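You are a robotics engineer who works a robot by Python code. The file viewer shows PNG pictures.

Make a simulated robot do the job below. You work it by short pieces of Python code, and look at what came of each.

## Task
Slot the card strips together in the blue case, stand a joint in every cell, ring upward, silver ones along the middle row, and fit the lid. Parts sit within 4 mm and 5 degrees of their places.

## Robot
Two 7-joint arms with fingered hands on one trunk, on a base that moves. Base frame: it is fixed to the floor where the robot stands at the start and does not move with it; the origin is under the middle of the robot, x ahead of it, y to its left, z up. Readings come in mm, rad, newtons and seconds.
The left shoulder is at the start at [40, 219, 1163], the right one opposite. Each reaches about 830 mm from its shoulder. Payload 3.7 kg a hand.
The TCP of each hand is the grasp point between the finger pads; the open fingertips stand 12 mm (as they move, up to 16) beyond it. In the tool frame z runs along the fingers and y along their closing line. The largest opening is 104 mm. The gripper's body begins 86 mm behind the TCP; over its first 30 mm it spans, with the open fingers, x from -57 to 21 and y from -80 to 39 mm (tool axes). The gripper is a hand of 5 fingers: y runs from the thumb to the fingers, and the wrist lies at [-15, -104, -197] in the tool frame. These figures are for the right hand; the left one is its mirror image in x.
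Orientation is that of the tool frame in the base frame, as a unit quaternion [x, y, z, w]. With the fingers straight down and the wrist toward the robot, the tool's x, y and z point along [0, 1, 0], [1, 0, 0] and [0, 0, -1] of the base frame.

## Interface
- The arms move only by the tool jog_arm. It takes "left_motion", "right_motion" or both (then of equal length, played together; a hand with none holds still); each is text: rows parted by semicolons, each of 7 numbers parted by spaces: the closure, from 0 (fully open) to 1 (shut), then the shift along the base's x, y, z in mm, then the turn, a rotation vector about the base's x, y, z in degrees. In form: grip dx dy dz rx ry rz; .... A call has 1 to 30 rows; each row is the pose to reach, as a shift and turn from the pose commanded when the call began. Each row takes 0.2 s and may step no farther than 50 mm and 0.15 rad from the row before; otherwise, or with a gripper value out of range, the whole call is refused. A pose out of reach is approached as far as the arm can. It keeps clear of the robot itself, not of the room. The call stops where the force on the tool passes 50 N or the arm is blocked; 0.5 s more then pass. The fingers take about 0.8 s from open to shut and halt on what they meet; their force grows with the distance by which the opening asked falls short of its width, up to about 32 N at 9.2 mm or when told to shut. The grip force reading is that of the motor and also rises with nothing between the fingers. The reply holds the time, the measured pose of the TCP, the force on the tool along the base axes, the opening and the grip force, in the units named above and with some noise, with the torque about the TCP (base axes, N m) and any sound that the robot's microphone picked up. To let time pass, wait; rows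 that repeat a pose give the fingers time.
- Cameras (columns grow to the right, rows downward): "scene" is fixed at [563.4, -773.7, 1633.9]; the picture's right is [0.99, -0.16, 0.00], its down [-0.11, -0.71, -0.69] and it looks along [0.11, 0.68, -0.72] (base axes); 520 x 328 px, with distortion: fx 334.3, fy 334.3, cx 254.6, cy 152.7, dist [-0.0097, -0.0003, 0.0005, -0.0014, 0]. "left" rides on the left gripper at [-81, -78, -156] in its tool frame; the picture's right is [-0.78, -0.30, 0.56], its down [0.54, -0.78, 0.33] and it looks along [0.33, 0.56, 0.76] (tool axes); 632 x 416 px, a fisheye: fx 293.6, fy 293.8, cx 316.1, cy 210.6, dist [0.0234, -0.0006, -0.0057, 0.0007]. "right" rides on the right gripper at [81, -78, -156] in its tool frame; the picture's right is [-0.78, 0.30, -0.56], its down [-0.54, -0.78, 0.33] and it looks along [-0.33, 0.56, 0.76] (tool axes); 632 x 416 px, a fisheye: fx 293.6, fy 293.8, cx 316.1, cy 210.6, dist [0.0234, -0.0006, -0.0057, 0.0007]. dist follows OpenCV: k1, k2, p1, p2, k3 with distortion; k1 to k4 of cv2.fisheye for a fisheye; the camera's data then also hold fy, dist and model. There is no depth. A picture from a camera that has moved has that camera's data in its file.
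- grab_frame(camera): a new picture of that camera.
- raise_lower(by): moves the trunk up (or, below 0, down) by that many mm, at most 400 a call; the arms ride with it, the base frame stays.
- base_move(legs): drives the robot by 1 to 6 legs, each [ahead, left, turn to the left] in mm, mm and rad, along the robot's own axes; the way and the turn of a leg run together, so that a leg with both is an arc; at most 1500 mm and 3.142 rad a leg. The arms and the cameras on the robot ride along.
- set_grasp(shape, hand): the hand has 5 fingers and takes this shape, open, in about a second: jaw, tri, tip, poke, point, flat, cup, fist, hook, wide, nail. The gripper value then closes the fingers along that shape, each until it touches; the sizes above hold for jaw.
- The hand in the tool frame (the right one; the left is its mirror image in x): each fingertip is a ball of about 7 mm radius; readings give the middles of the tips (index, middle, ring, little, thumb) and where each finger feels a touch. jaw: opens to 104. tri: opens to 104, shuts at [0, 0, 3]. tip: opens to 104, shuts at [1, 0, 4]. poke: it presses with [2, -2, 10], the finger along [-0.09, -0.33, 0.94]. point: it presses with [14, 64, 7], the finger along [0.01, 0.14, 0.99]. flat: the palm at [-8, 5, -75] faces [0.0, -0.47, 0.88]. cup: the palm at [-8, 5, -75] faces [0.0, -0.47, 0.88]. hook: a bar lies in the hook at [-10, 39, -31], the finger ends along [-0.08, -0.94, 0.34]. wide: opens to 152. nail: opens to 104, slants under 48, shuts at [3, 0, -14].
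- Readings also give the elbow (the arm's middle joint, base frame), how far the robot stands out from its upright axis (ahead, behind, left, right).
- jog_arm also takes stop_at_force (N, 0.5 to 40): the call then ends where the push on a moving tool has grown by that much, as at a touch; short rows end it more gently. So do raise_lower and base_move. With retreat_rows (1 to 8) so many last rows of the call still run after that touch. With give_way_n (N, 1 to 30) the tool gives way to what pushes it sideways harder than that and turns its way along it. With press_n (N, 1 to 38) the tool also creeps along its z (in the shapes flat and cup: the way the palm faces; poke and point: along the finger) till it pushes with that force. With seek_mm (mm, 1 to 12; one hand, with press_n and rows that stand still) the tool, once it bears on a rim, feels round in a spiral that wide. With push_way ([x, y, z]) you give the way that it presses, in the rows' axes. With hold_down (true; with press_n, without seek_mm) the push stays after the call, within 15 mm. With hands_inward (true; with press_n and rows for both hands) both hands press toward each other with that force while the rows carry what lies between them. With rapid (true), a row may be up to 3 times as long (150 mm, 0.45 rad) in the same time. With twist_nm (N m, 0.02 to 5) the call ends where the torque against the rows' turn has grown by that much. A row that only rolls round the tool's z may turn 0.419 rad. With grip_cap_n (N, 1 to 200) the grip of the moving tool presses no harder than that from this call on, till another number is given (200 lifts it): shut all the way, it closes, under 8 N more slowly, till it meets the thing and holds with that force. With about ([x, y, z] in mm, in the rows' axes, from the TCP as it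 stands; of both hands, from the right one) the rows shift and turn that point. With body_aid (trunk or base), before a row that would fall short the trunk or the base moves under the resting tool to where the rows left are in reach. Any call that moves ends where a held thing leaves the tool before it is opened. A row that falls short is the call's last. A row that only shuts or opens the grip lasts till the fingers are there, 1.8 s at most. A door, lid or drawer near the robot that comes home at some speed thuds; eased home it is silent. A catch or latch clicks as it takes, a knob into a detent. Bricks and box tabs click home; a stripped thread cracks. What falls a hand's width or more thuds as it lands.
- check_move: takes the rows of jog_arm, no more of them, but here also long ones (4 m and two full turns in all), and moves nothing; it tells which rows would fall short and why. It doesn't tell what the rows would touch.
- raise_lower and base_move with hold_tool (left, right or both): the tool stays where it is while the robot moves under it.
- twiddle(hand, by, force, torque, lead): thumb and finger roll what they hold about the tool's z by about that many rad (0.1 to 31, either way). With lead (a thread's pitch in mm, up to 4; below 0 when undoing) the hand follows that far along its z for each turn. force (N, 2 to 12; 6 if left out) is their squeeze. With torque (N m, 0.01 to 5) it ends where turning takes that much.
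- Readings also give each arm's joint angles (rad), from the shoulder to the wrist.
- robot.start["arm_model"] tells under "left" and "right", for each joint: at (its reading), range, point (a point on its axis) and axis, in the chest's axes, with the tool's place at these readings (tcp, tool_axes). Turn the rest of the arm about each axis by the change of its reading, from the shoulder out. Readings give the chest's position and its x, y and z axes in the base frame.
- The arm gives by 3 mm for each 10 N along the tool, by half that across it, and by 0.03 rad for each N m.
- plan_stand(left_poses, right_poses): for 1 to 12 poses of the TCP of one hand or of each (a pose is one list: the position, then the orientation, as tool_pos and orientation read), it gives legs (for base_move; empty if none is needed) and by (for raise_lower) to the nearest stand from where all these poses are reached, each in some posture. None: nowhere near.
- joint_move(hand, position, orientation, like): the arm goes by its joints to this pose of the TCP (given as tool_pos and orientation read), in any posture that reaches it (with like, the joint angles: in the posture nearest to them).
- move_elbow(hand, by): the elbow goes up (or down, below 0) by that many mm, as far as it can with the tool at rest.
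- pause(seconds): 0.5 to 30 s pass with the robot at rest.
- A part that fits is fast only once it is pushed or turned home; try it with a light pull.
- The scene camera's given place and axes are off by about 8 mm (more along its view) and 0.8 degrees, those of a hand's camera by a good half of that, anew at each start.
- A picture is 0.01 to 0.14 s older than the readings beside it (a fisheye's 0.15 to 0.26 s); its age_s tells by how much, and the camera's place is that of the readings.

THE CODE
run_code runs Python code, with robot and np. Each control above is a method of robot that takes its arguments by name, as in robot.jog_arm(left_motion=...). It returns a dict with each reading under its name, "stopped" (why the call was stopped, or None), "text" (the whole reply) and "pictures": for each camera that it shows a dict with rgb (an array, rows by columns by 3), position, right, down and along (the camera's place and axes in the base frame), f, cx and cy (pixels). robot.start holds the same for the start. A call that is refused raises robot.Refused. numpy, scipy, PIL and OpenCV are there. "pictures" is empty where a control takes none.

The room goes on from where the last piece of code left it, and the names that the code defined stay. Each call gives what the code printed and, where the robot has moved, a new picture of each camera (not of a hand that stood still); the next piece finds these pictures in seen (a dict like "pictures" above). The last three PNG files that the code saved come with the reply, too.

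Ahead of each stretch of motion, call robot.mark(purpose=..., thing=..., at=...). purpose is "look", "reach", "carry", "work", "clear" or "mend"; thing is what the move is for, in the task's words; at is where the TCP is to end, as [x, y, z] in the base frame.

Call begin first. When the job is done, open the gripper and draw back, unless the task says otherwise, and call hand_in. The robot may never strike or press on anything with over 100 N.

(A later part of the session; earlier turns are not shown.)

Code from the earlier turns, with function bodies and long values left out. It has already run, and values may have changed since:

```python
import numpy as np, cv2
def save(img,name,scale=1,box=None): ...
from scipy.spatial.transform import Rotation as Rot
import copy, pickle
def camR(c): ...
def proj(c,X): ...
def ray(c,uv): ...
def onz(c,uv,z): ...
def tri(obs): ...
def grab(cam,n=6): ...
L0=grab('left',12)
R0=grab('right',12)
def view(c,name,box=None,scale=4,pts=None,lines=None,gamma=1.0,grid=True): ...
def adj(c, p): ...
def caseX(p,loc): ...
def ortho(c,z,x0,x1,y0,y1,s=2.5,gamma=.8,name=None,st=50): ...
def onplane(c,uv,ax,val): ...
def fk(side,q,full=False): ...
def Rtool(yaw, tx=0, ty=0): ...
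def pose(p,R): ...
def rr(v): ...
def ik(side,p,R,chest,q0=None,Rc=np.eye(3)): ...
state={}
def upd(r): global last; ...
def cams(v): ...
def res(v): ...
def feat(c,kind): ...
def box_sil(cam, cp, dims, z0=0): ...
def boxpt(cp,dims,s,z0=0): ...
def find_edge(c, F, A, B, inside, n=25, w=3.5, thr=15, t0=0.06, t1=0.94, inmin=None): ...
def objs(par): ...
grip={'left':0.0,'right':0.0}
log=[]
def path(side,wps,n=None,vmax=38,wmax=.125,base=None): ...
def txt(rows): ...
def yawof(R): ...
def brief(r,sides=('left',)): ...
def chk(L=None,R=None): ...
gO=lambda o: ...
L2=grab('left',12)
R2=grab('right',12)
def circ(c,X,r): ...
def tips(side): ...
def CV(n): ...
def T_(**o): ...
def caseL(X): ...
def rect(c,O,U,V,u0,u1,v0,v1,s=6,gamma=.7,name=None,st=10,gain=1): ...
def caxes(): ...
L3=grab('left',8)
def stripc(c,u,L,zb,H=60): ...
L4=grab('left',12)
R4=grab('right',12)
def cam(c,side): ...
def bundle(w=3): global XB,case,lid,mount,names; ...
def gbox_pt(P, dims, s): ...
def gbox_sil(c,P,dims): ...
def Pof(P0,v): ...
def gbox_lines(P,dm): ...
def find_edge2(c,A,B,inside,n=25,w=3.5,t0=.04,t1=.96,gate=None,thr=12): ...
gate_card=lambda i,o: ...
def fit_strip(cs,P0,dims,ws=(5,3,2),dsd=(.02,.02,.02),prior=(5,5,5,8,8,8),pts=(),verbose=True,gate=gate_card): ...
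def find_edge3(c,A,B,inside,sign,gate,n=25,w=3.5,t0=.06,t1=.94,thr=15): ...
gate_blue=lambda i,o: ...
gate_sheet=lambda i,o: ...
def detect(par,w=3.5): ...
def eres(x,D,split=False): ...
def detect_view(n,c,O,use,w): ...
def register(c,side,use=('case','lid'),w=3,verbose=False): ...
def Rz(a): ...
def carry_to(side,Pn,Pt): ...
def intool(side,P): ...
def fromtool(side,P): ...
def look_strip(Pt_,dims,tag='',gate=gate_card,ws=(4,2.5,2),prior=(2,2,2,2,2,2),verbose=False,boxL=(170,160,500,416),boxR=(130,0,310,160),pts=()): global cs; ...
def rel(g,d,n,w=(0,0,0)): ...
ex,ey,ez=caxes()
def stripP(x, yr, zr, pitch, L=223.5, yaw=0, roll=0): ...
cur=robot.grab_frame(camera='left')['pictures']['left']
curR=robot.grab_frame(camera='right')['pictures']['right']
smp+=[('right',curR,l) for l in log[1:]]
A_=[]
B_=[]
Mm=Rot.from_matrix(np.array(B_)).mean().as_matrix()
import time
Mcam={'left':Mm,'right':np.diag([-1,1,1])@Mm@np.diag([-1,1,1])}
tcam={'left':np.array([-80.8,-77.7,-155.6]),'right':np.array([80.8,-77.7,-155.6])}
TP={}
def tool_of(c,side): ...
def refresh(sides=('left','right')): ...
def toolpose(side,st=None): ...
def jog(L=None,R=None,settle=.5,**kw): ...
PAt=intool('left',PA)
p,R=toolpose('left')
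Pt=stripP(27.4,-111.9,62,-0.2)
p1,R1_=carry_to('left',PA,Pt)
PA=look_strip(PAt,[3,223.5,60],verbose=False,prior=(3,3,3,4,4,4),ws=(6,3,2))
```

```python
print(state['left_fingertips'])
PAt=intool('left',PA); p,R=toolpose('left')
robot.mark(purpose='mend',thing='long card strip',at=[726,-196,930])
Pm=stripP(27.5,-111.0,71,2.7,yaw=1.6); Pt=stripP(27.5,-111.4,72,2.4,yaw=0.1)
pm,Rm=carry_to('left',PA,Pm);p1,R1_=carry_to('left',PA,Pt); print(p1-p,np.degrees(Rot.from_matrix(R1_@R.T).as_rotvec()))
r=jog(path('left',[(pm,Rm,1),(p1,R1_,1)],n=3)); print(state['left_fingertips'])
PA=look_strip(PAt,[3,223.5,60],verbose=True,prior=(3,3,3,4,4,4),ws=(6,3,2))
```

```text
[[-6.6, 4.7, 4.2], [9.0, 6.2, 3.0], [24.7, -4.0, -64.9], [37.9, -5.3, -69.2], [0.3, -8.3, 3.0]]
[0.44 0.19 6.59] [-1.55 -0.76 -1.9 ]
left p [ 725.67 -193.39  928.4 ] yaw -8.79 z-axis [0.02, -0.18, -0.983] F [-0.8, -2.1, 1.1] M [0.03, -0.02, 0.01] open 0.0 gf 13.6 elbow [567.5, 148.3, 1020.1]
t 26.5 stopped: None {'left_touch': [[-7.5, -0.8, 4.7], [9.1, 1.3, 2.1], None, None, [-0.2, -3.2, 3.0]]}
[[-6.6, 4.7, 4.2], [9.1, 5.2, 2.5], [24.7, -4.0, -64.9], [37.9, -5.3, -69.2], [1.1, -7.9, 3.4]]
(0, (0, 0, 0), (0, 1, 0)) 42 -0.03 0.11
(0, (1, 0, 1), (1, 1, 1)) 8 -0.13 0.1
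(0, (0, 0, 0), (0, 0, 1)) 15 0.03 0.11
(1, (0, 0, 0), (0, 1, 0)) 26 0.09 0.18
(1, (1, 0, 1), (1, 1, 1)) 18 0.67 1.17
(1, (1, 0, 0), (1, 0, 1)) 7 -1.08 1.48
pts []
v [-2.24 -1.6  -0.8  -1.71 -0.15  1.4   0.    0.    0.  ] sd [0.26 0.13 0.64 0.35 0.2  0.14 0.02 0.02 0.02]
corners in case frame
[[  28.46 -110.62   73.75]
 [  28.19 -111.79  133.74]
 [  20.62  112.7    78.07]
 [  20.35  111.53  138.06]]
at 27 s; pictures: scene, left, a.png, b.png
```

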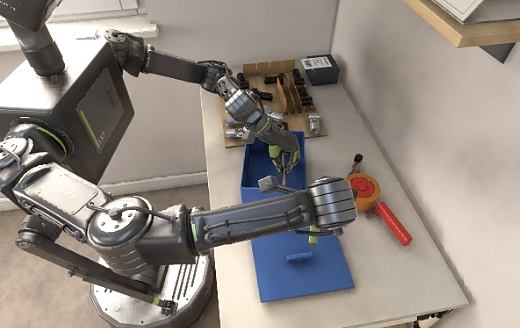

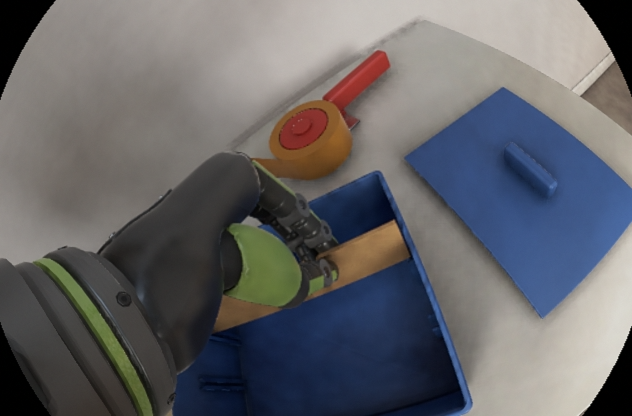

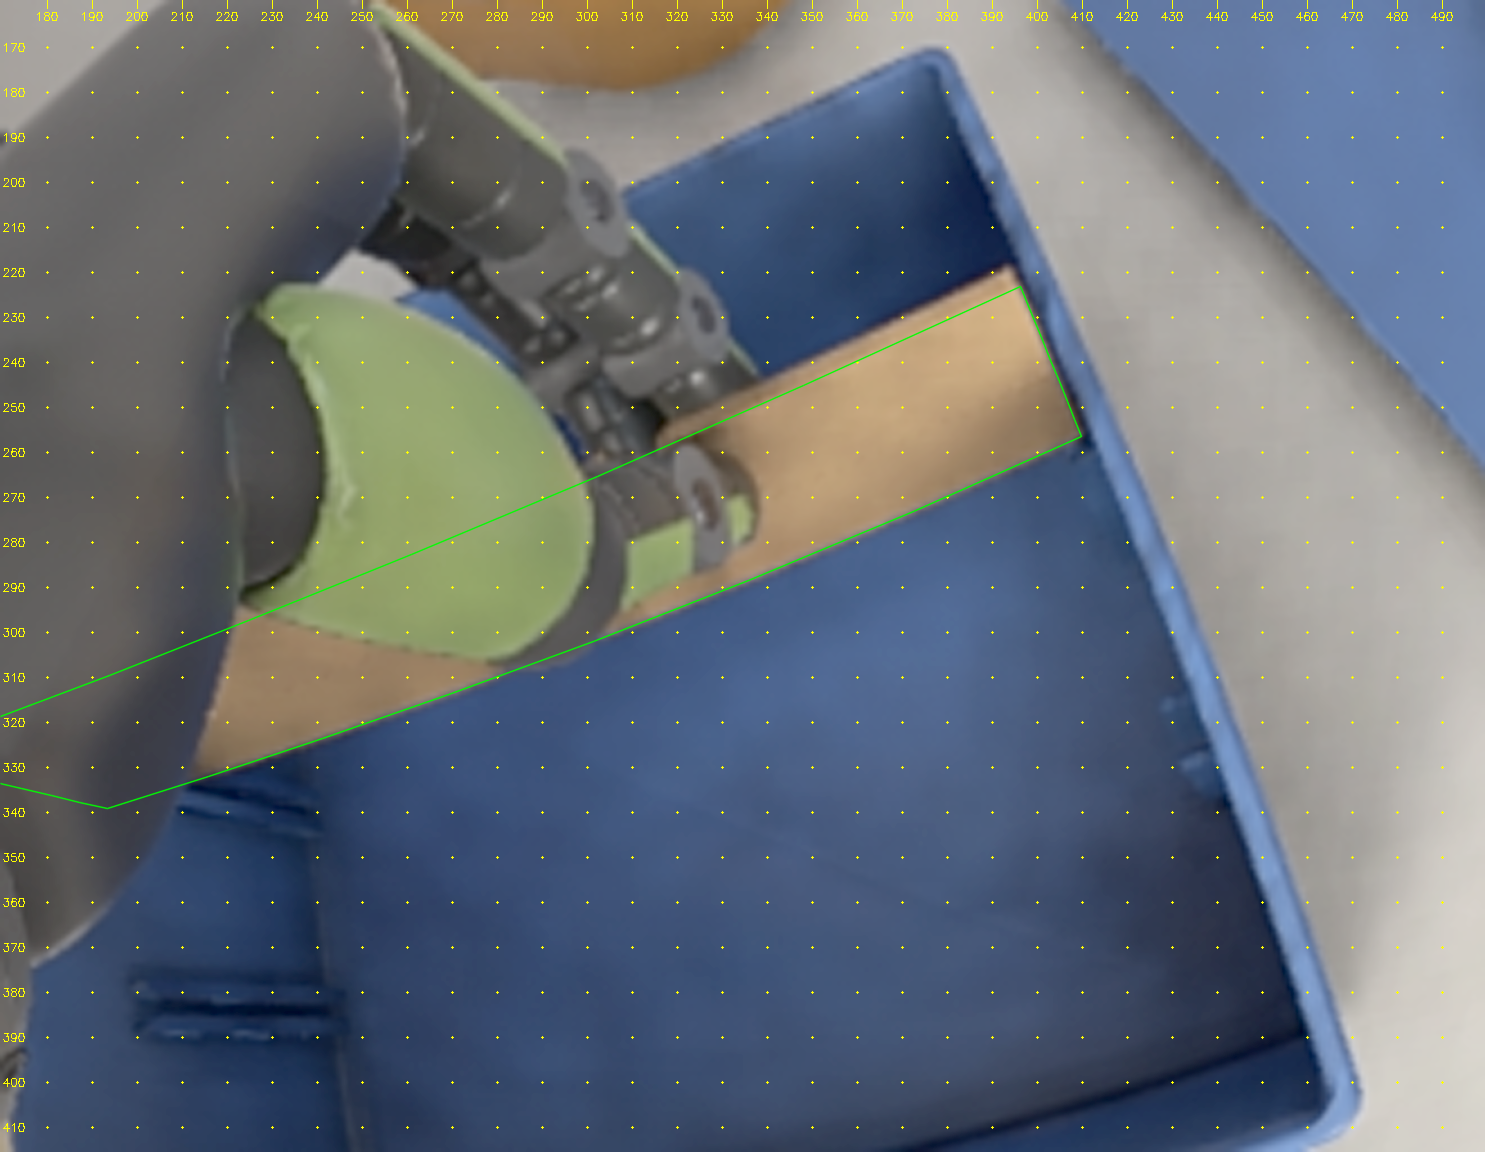

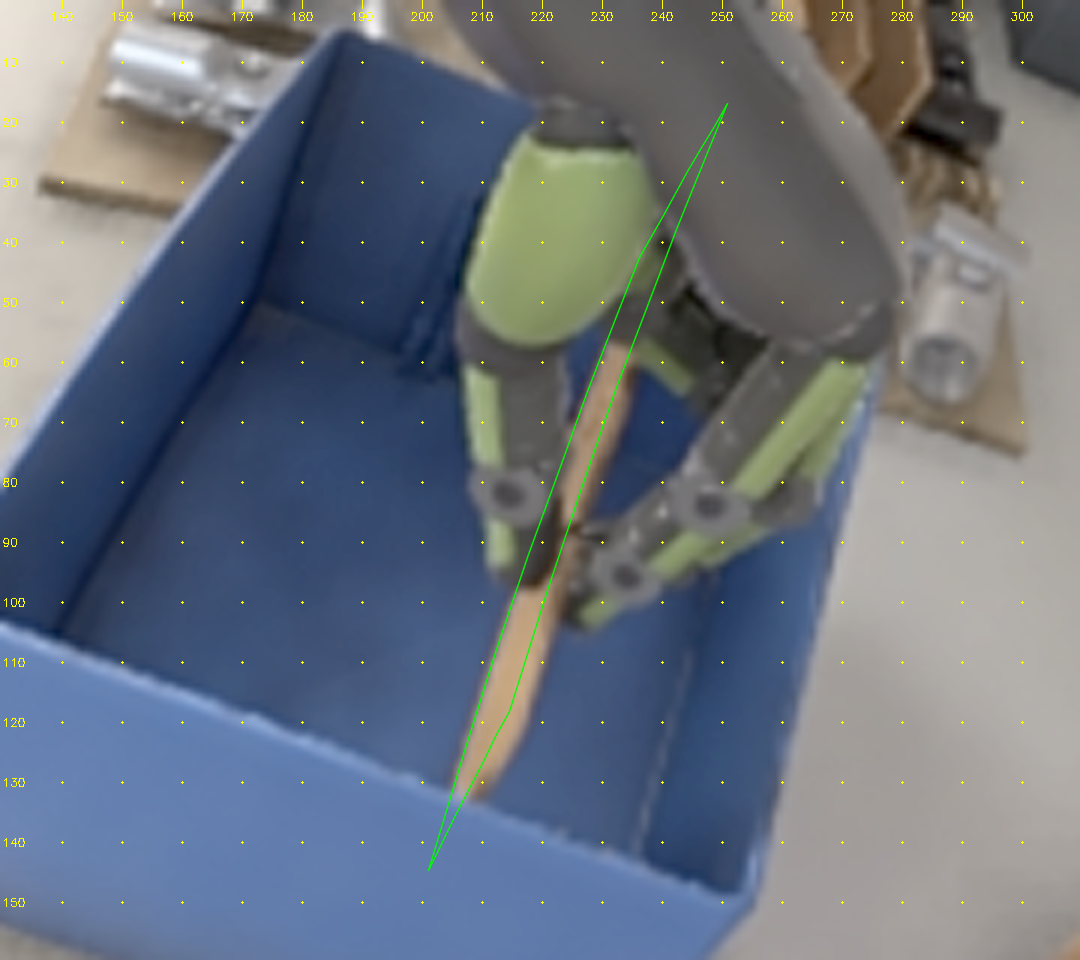

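```python
PAt=intool('left',PA); p,R=toolpose('left')
r=jog(rel(1,-ey*1.6-ex*.3+[0,0,4],2)); print(state['left_fingertips'])
PA=look_strip(PAt,[3,223.5,60],verbose=False,prior=(3,3,3,4,4,4),ws=(8,4,2))
```

```text
left p [ 727.68 -195.58  931.57] yaw -8.77 z-axis [0.019, -0.181, -0.983] F [0.8, 0.7, 1.1] M [0.06, -0.03, -0.01] open 0.0 gf 13.5 elbow [566.7, 143.6, 1025.3]
t 27.4 stopped: None {'left_touch': [[-6.8, 0.1, 3.4], [9.4, 0.2, 3.4], None, None, [1.7, -3.0, 3.1]]}
[[-6.6, 4.7, 4.2], [9.1, 6.2, 3.0], [24.7, -4.0, -64.9], [37.9, -5.3, -69.2], [1.1, -7.9, 3.4]]
corners in case frame
[[  29.32 -111.79   78.03]
 [  29.   -112.12  138.03]
 [  22.76  111.61   79.24]
 [  22.44  111.28  139.24]]
at 27 s; pictures: scene, left, a.png, b.png
```

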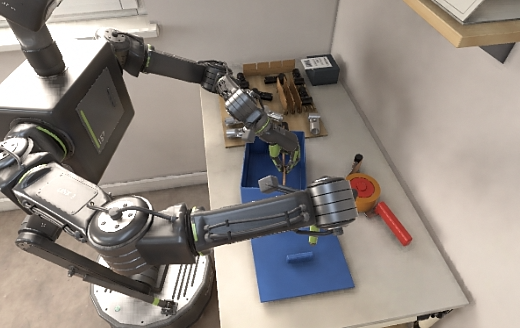

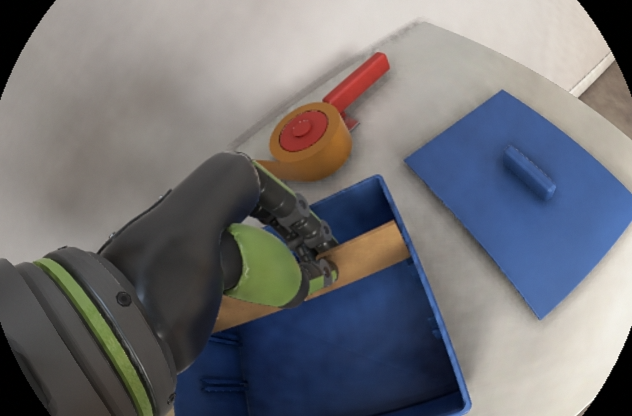

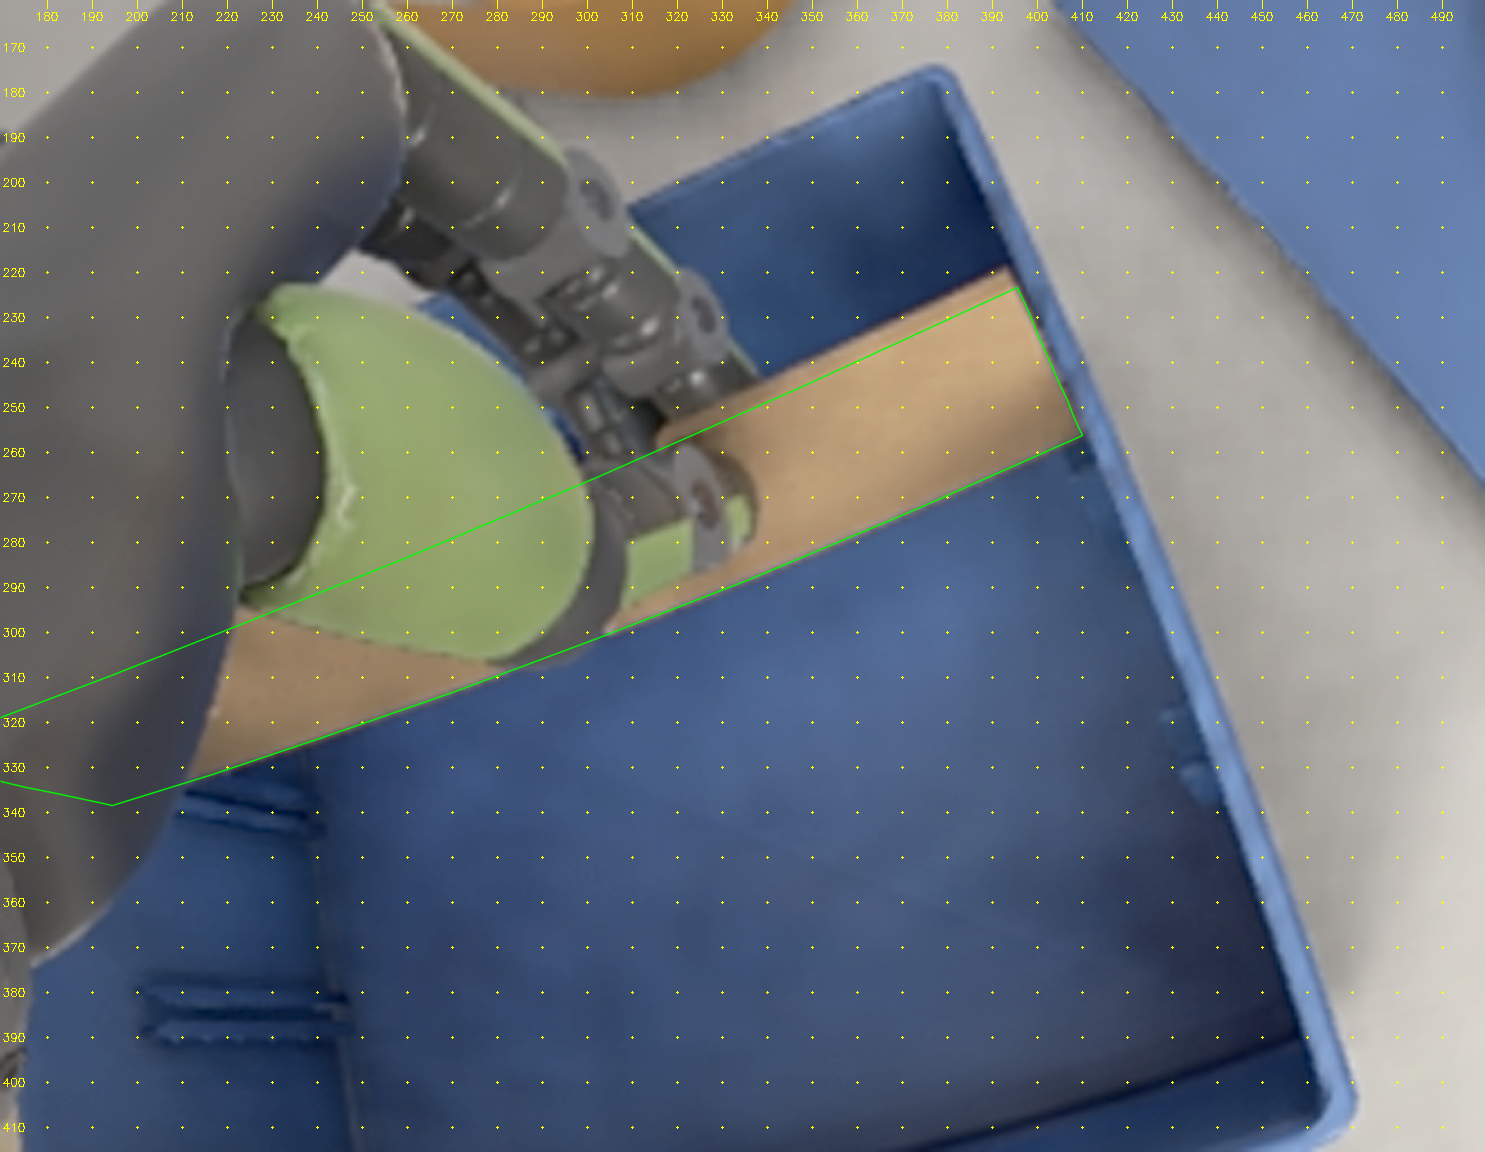

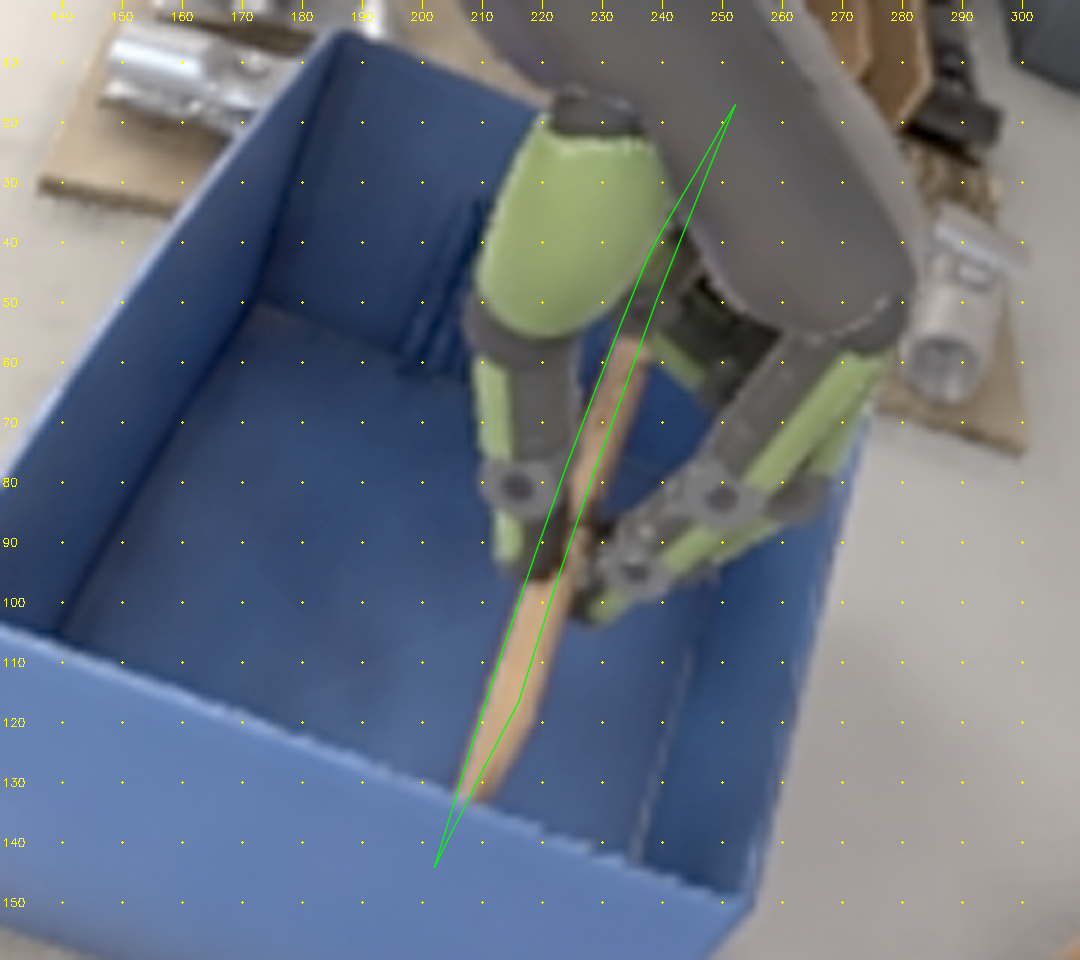

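```python
PAt=intool('left',PA); p,R=toolpose('left')
Pm=stripP(29,-111.8,82.5,0.4,yaw=1.4); Pt=stripP(27.6,-111.8,83,0.0,yaw=0)
pm,Rm=carry_to('left',PA,Pm);p1,R1_=carry_to('left',PA,Pt); print(p1-p,np.degrees(Rot.from_matrix(R1_@R.T).as_rotvec()))
r=jog(path('left',[(pm,Rm,1),(p1,R1_,1)],n=3)); print(state['left_fingertips'])
PA=look_strip(PAt,[3,223.5,60],verbose=False,prior=(3,3,3,4,4,4),ws=(8,4,2))
```

```text
[0.16 0.15 4.66] [-0.24  0.38 -1.68]
left p [ 728.13 -193.86  937.09] yaw -10.57 z-axis [0.012, -0.184, -0.983] F [0.2, 0.1, -0.9] M [0.01, 0.0, 0.02] open 0.0 gf 14.1 elbow [567.3, 149.7, 1022.1]
t 28.1 stopped: None {'left_touch': [[-8.9, 0.1, 3.8], [8.8, 1.2, 2.9], None, None, [0.9, -2.9, 3.1]]}
[[-9.3, 3.3, 4.1], [9.1, 6.3, 4.3], [24.7, -4.0, -64.9], [37.9, -5.3, -69.2], [1.1, -7.9, 3.4]]
corners in case frame
[[  28.64 -112.17   82.43]
 [  28.42 -111.93  142.43]
 [  27.46  111.33   81.53]
 [  27.24  111.57  141.53]]
at 28 s; pictures: scene, left, a.png, b.png
```

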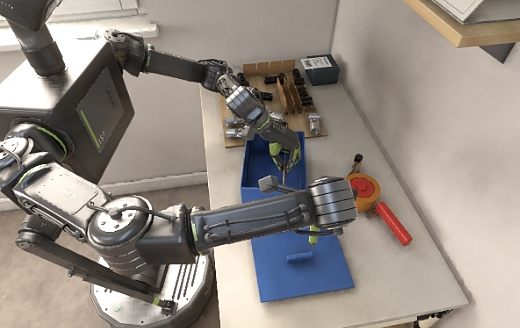

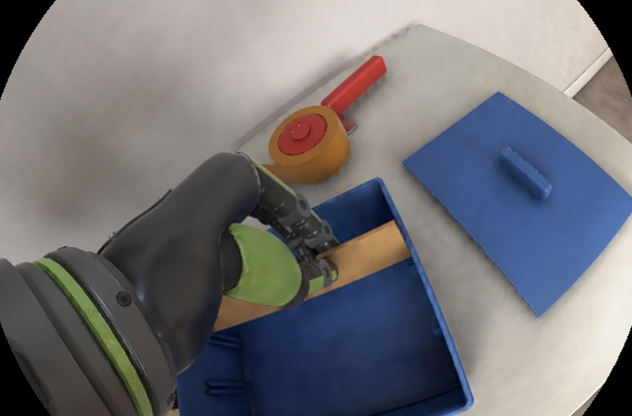

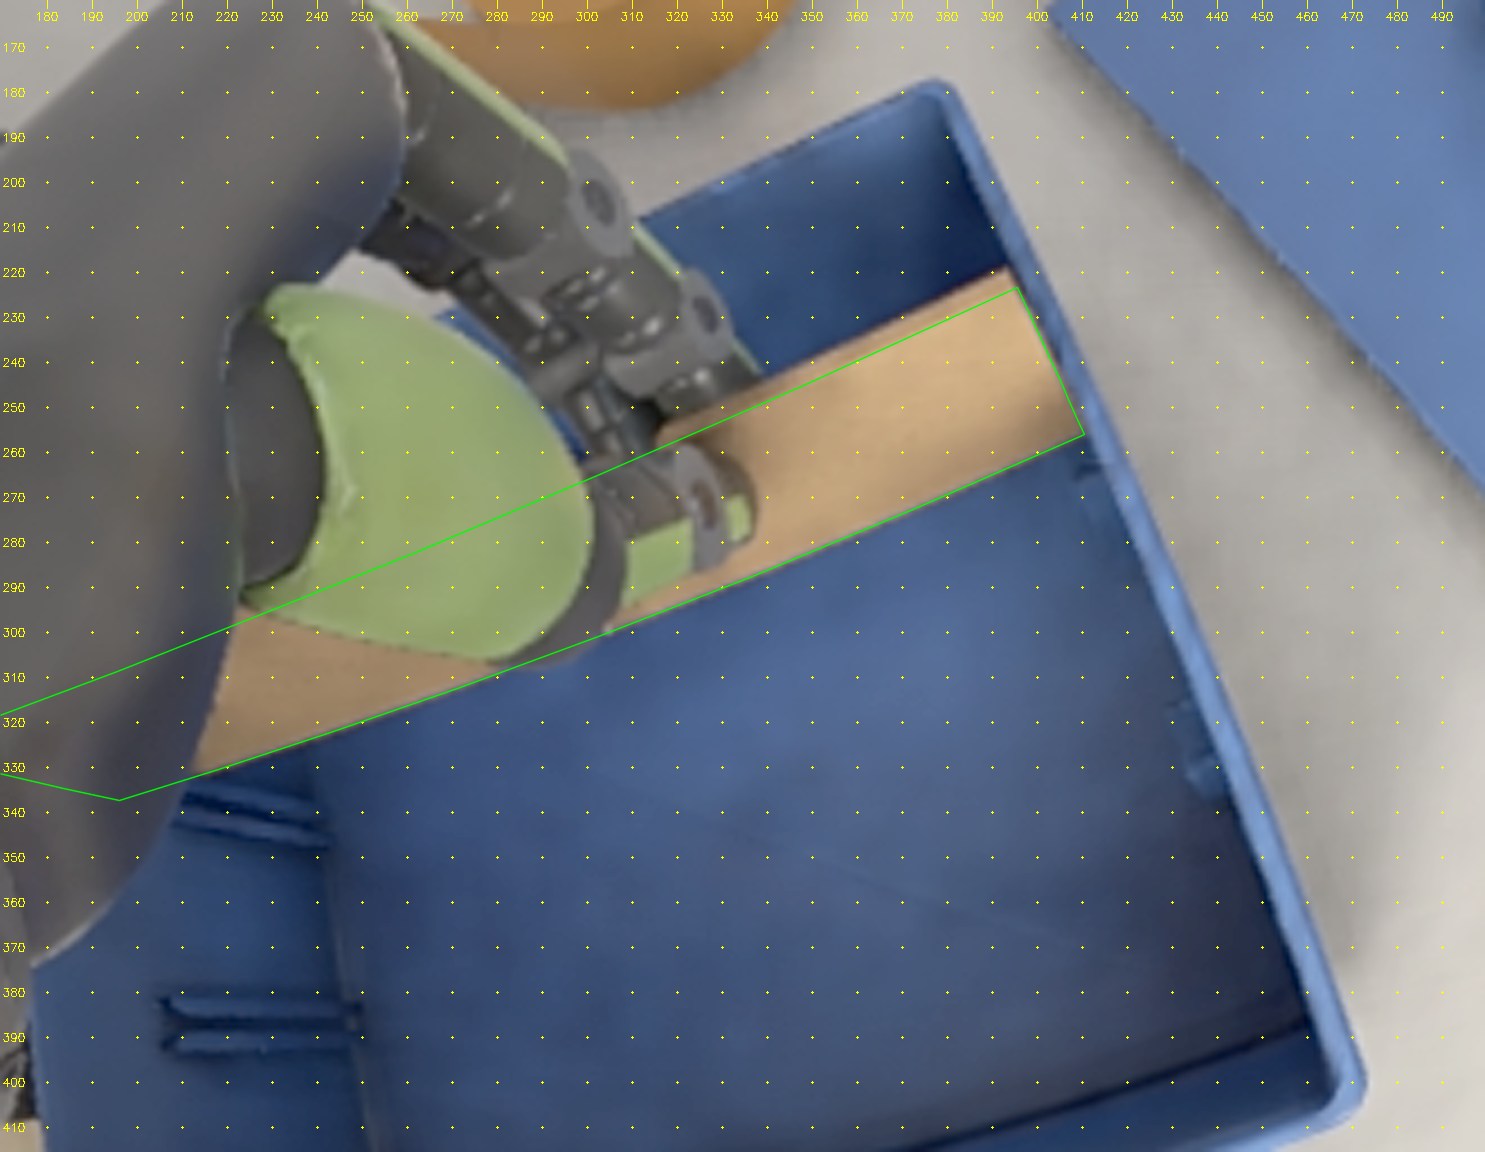

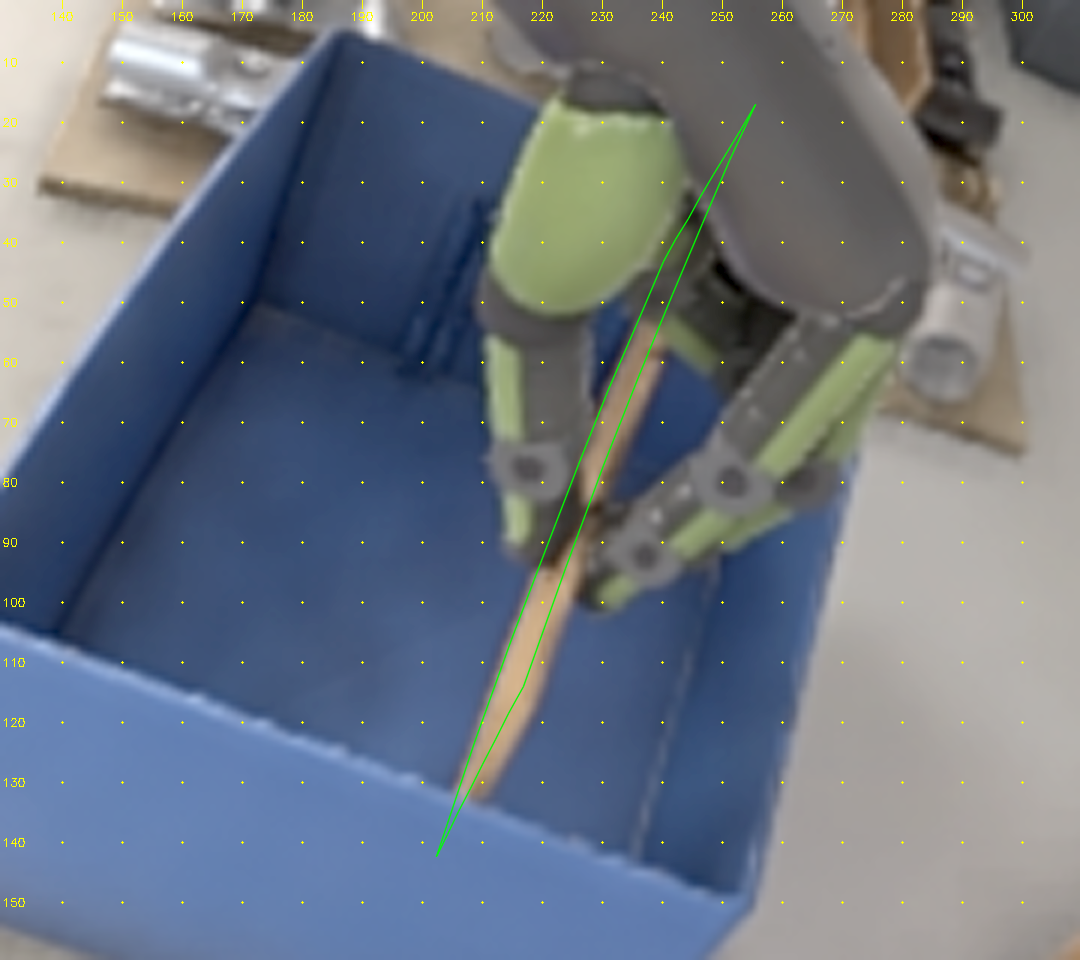

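```python
PAt=intool('left',PA); p,R=toolpose('left')
robot.mark(purpose='carry',thing='long card strip',at=[727,-194,860])
Pt=stripP(27.9,-112.1,70,-0.7,yaw=0)
p1,R1_=carry_to('left',PA,Pt); print(p1-p,np.degrees(Rot.from_matrix(R1_@R.T).as_rotvec()))
r=jog(path('left',[(p1,R1_,1)],n=3)); print(state['left_fingertips'])
PA=look_strip(PAt,[3,223.5,60],verbose=False,prior=(3,3,3,4,4,4),ws=(8,4,2))
```

```text
[ -0.15   0.51 -12.9 ] [-0.41  0.31 -0.3 ]
left p [ 728.4  -192.9   927.72] yaw -10.76 z-axis [0.012, -0.194, -0.981] F [1.0, 2.8, 5.9] M [0.03, 0.01, -0.02] open 0.0 gf 14.3 elbow [565.2, 151.6, 1019.6]
t 29.0 stopped: None {'left_touch': [[-8.8, -0.2, 4.1], [8.8, 1.1, 2.6], None, None, [0.4, -3.1, 4.0]]}
[[-9.3, 3.3, 4.1], [9.1, 6.3, 4.3], [24.7, -4.0, -64.9], [37.9, -5.3, -69.2], [1.1, -7.9, 3.4]]
corners in case frame
[[  25.06 -112.38   75.76]
 [  24.82 -110.4   135.73]
 [  35.12  110.78   68.44]
 [  34.88  112.75  128.41]]
at 29 s; pictures: scene, left, a.png, b.png
```

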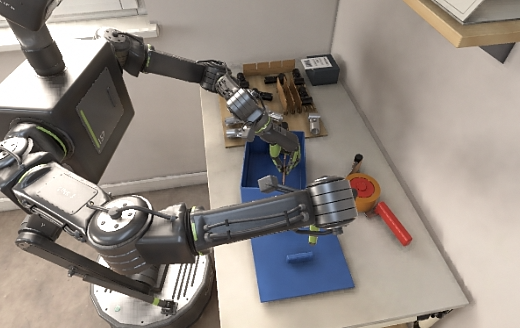

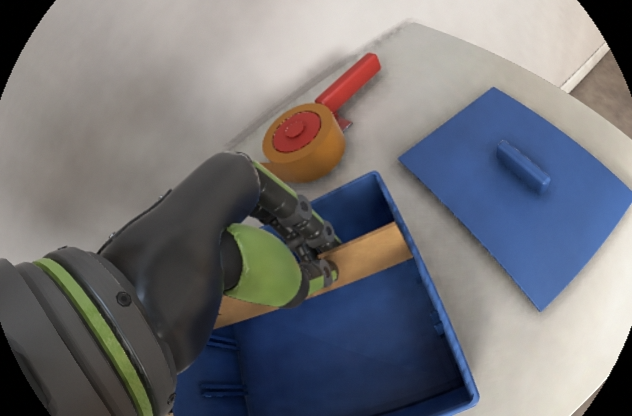

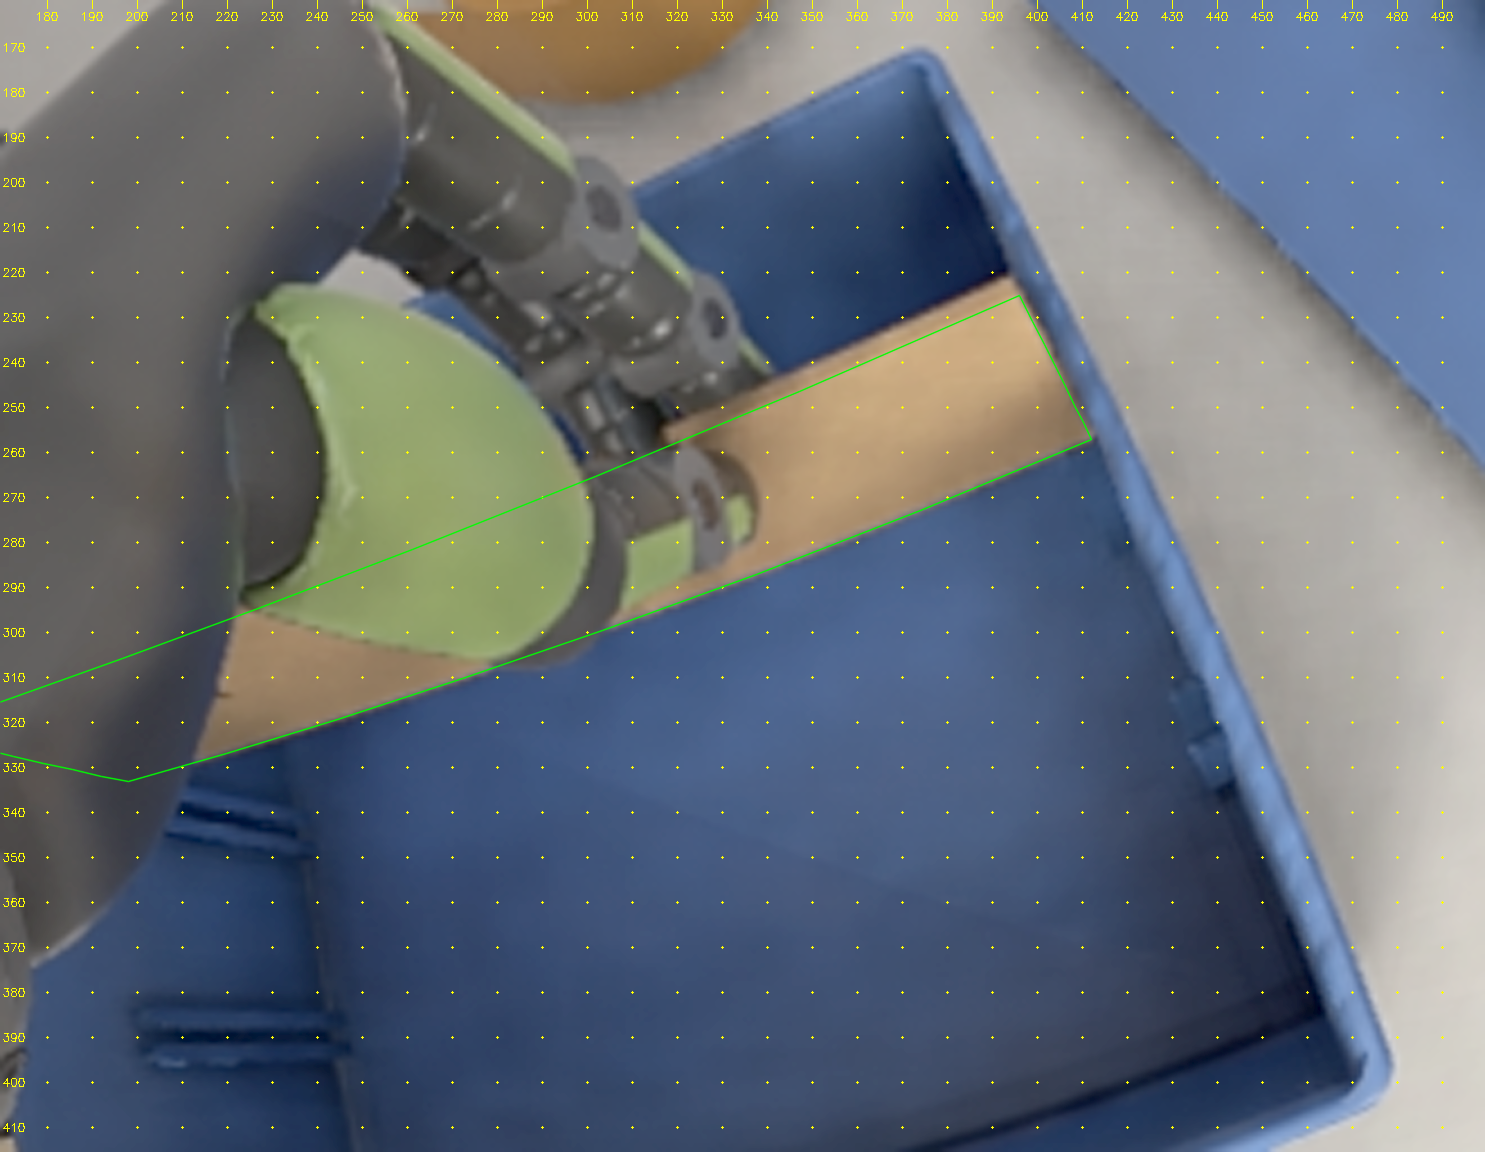

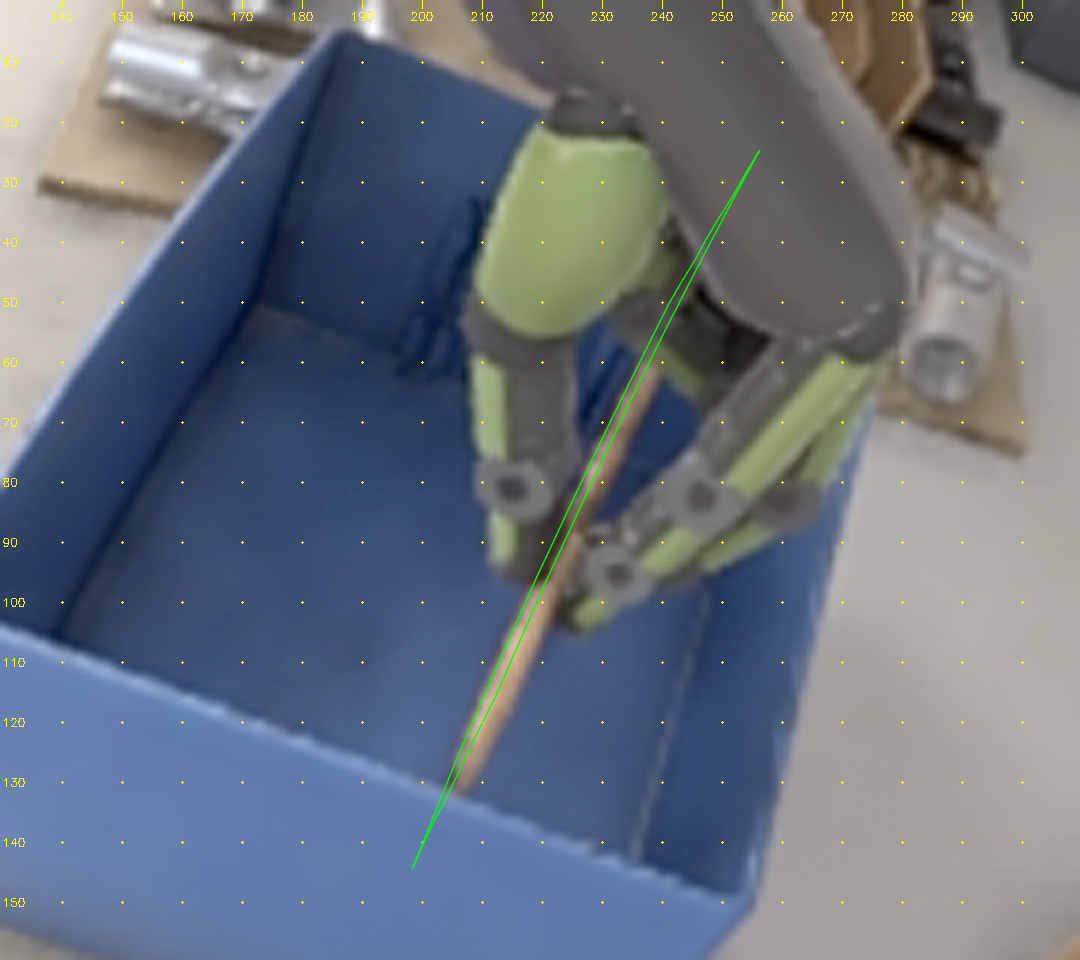

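```python
PAt=intool('left',PA); p,R=toolpose('left')
robot.mark(purpose='mend',thing='long card strip',at=[728,-193,940])
r=jog(rel(1,ey*.5-ex*.3+[0,0,16.5],5),grip_cap_n=26); print(state['left_fingertips'])
PA=look_strip(PAt,[3,223.5,60],verbose=False,prior=(3,3,3,4,4,4),ws=(8,4,2))
```

```text
left p [ 726.15 -194.91  939.69] yaw -10.96 z-axis [0.008, -0.194, -0.981] F [-0.2, 0.5, -0.7] M [0.0, -0.01, -0.02] open 0.0 gf 26.4 elbow [569.8, 149.2, 1025.5]
t 30.2 stopped: None {'left_touch': [[-8.6, 0.0, 4.2], [10.6, 1.4, 2.8], None, None, [0.8, -2.2, 2.6]]}
[[-7.8, 3.0, 4.1], [10.8, 5.5, 4.1], [24.7, -4.0, -64.9], [37.9, -5.3, -69.2], [2.8, -7.3, 2.6]]
corners in case frame
[[  24.6  -112.45   84.68]
 [  26.06 -110.1   144.62]
 [  34.34  110.65   75.67]
 [  35.8   113.01  135.61]]
at 30 s; pictures: scene, left, a.png, b.png
```

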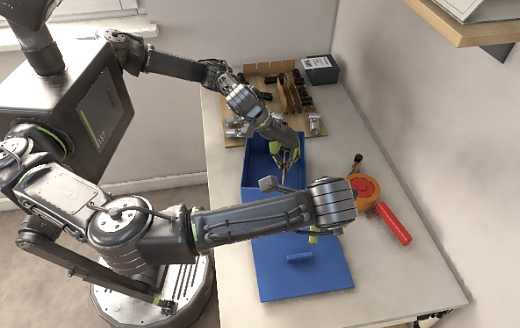

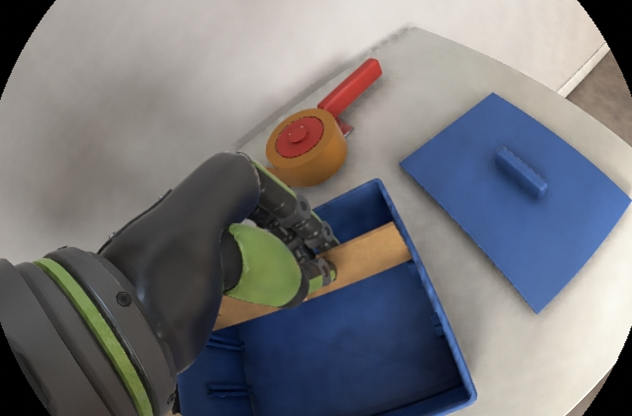

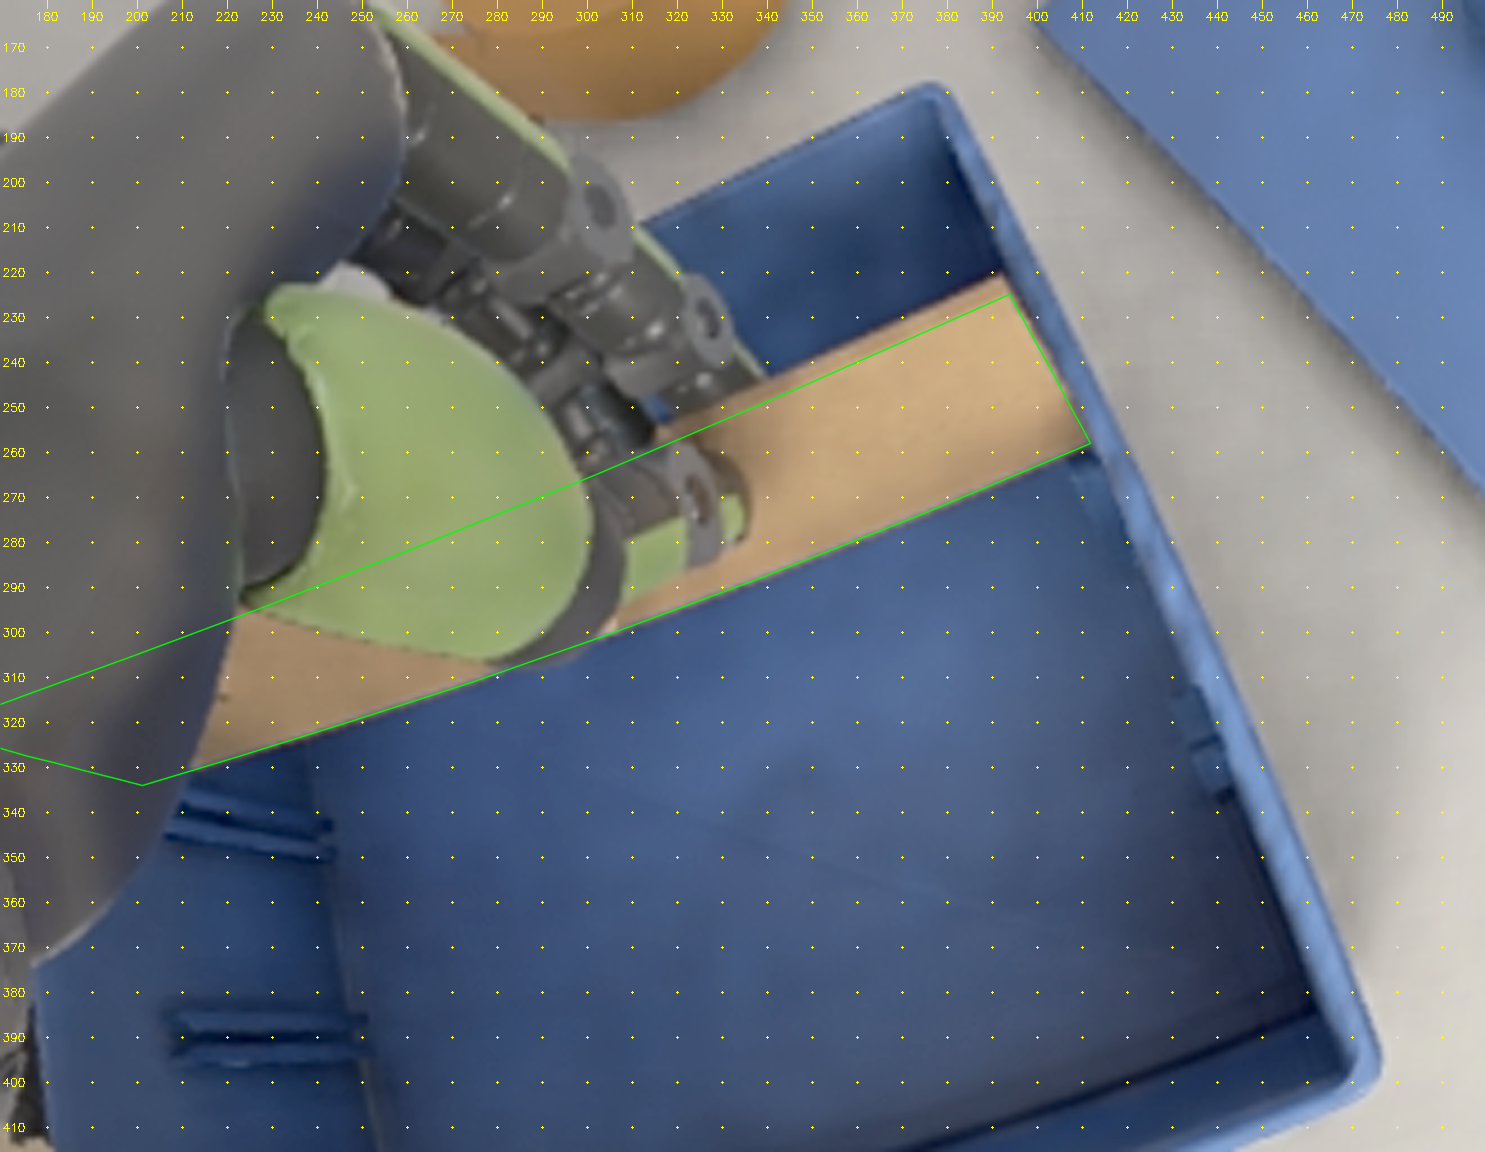

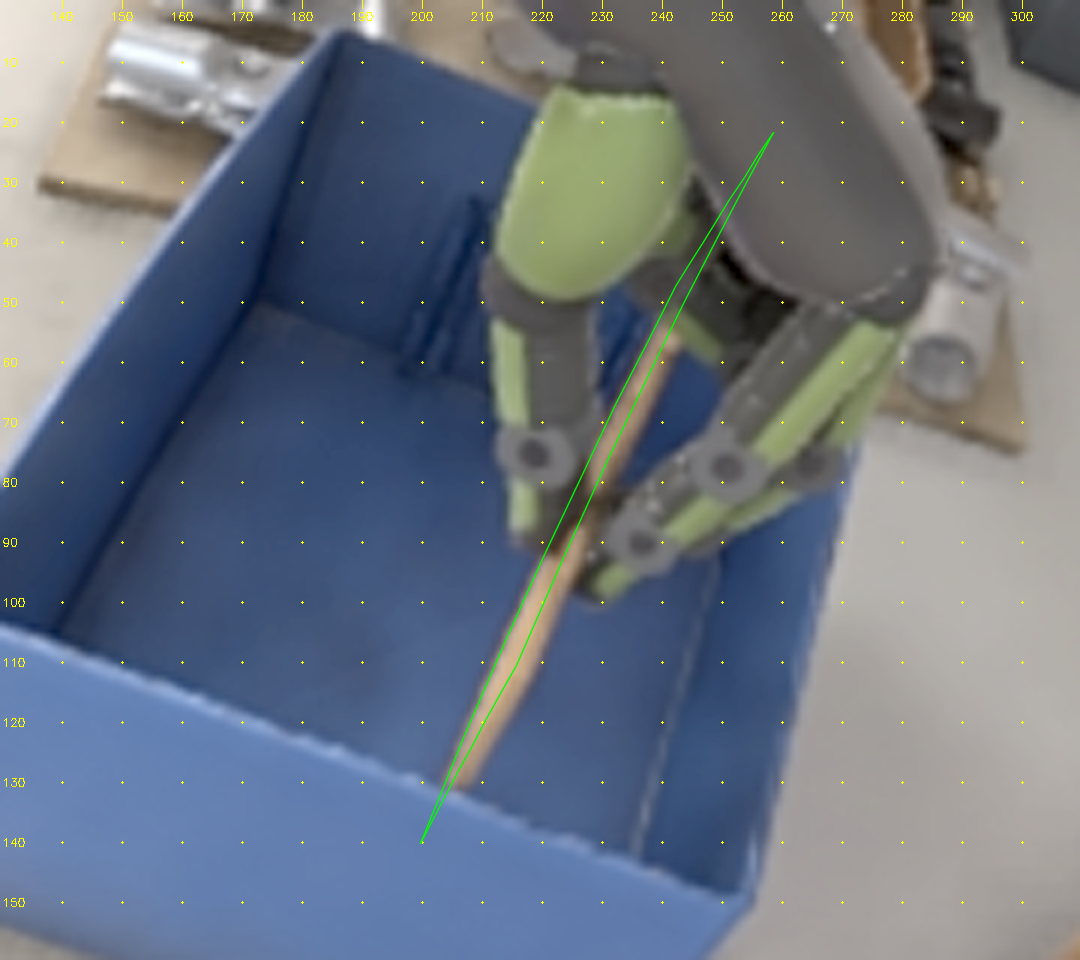

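```python
PAt=intool('left',PA); p,R=toolpose('left')
Pm=stripP(25,-111.7,86,-0.9,yaw=-2.4,roll=1); Pt=stripP(27.4,-111.6,85,-0.8,yaw=0)
pm,Rm=carry_to('left',PA,Pm);p1,R1_=carry_to('left',PA,Pt); print(p1-p,np.degrees(Rot.from_matrix(R1_@R.T).as_rotvec()))
r=jog(path('left',[(pm,Rm,1),(p1,R1_,1)],n=6)); print(state['left_fingertips'])
PA=look_strip(PAt,[3,223.5,60],verbose=False,prior=(3,3,3,4,4,4),ws=(8,4,2))
```

```text
[-0.85 -0.16  1.78] [ 1.14 -1.63  2.53]
left p [ 724.72 -194.03  942.01] yaw -8.87 z-axis [0.034, -0.171, -0.985] F [0.8, -0.9, -0.3] M [0.02, 0.01, 0.01] open 0.0 gf 25.8 elbow [571.1, 146.0, 1026.2]
t 31.6 stopped: None {'left_touch': [[-8.0, 0.6, 4.0], [11.3, 1.2, 3.3], None, None, [0.9, -2.0, 2.5]]}
[[-7.8, 3.0, 4.1], [10.8, 5.5, 4.1], [24.7, -4.0, -64.9], [37.9, -5.3, -69.2], [2.8, -7.3, 2.6]]
corners in case frame
[[  26.68 -111.66   88.2 ]
 [  27.48 -110.09  148.18]
 [  26.67  111.76   82.34]
 [  27.47  113.34  142.32]]
at 32 s; pictures: scene, a.png, b.png
```

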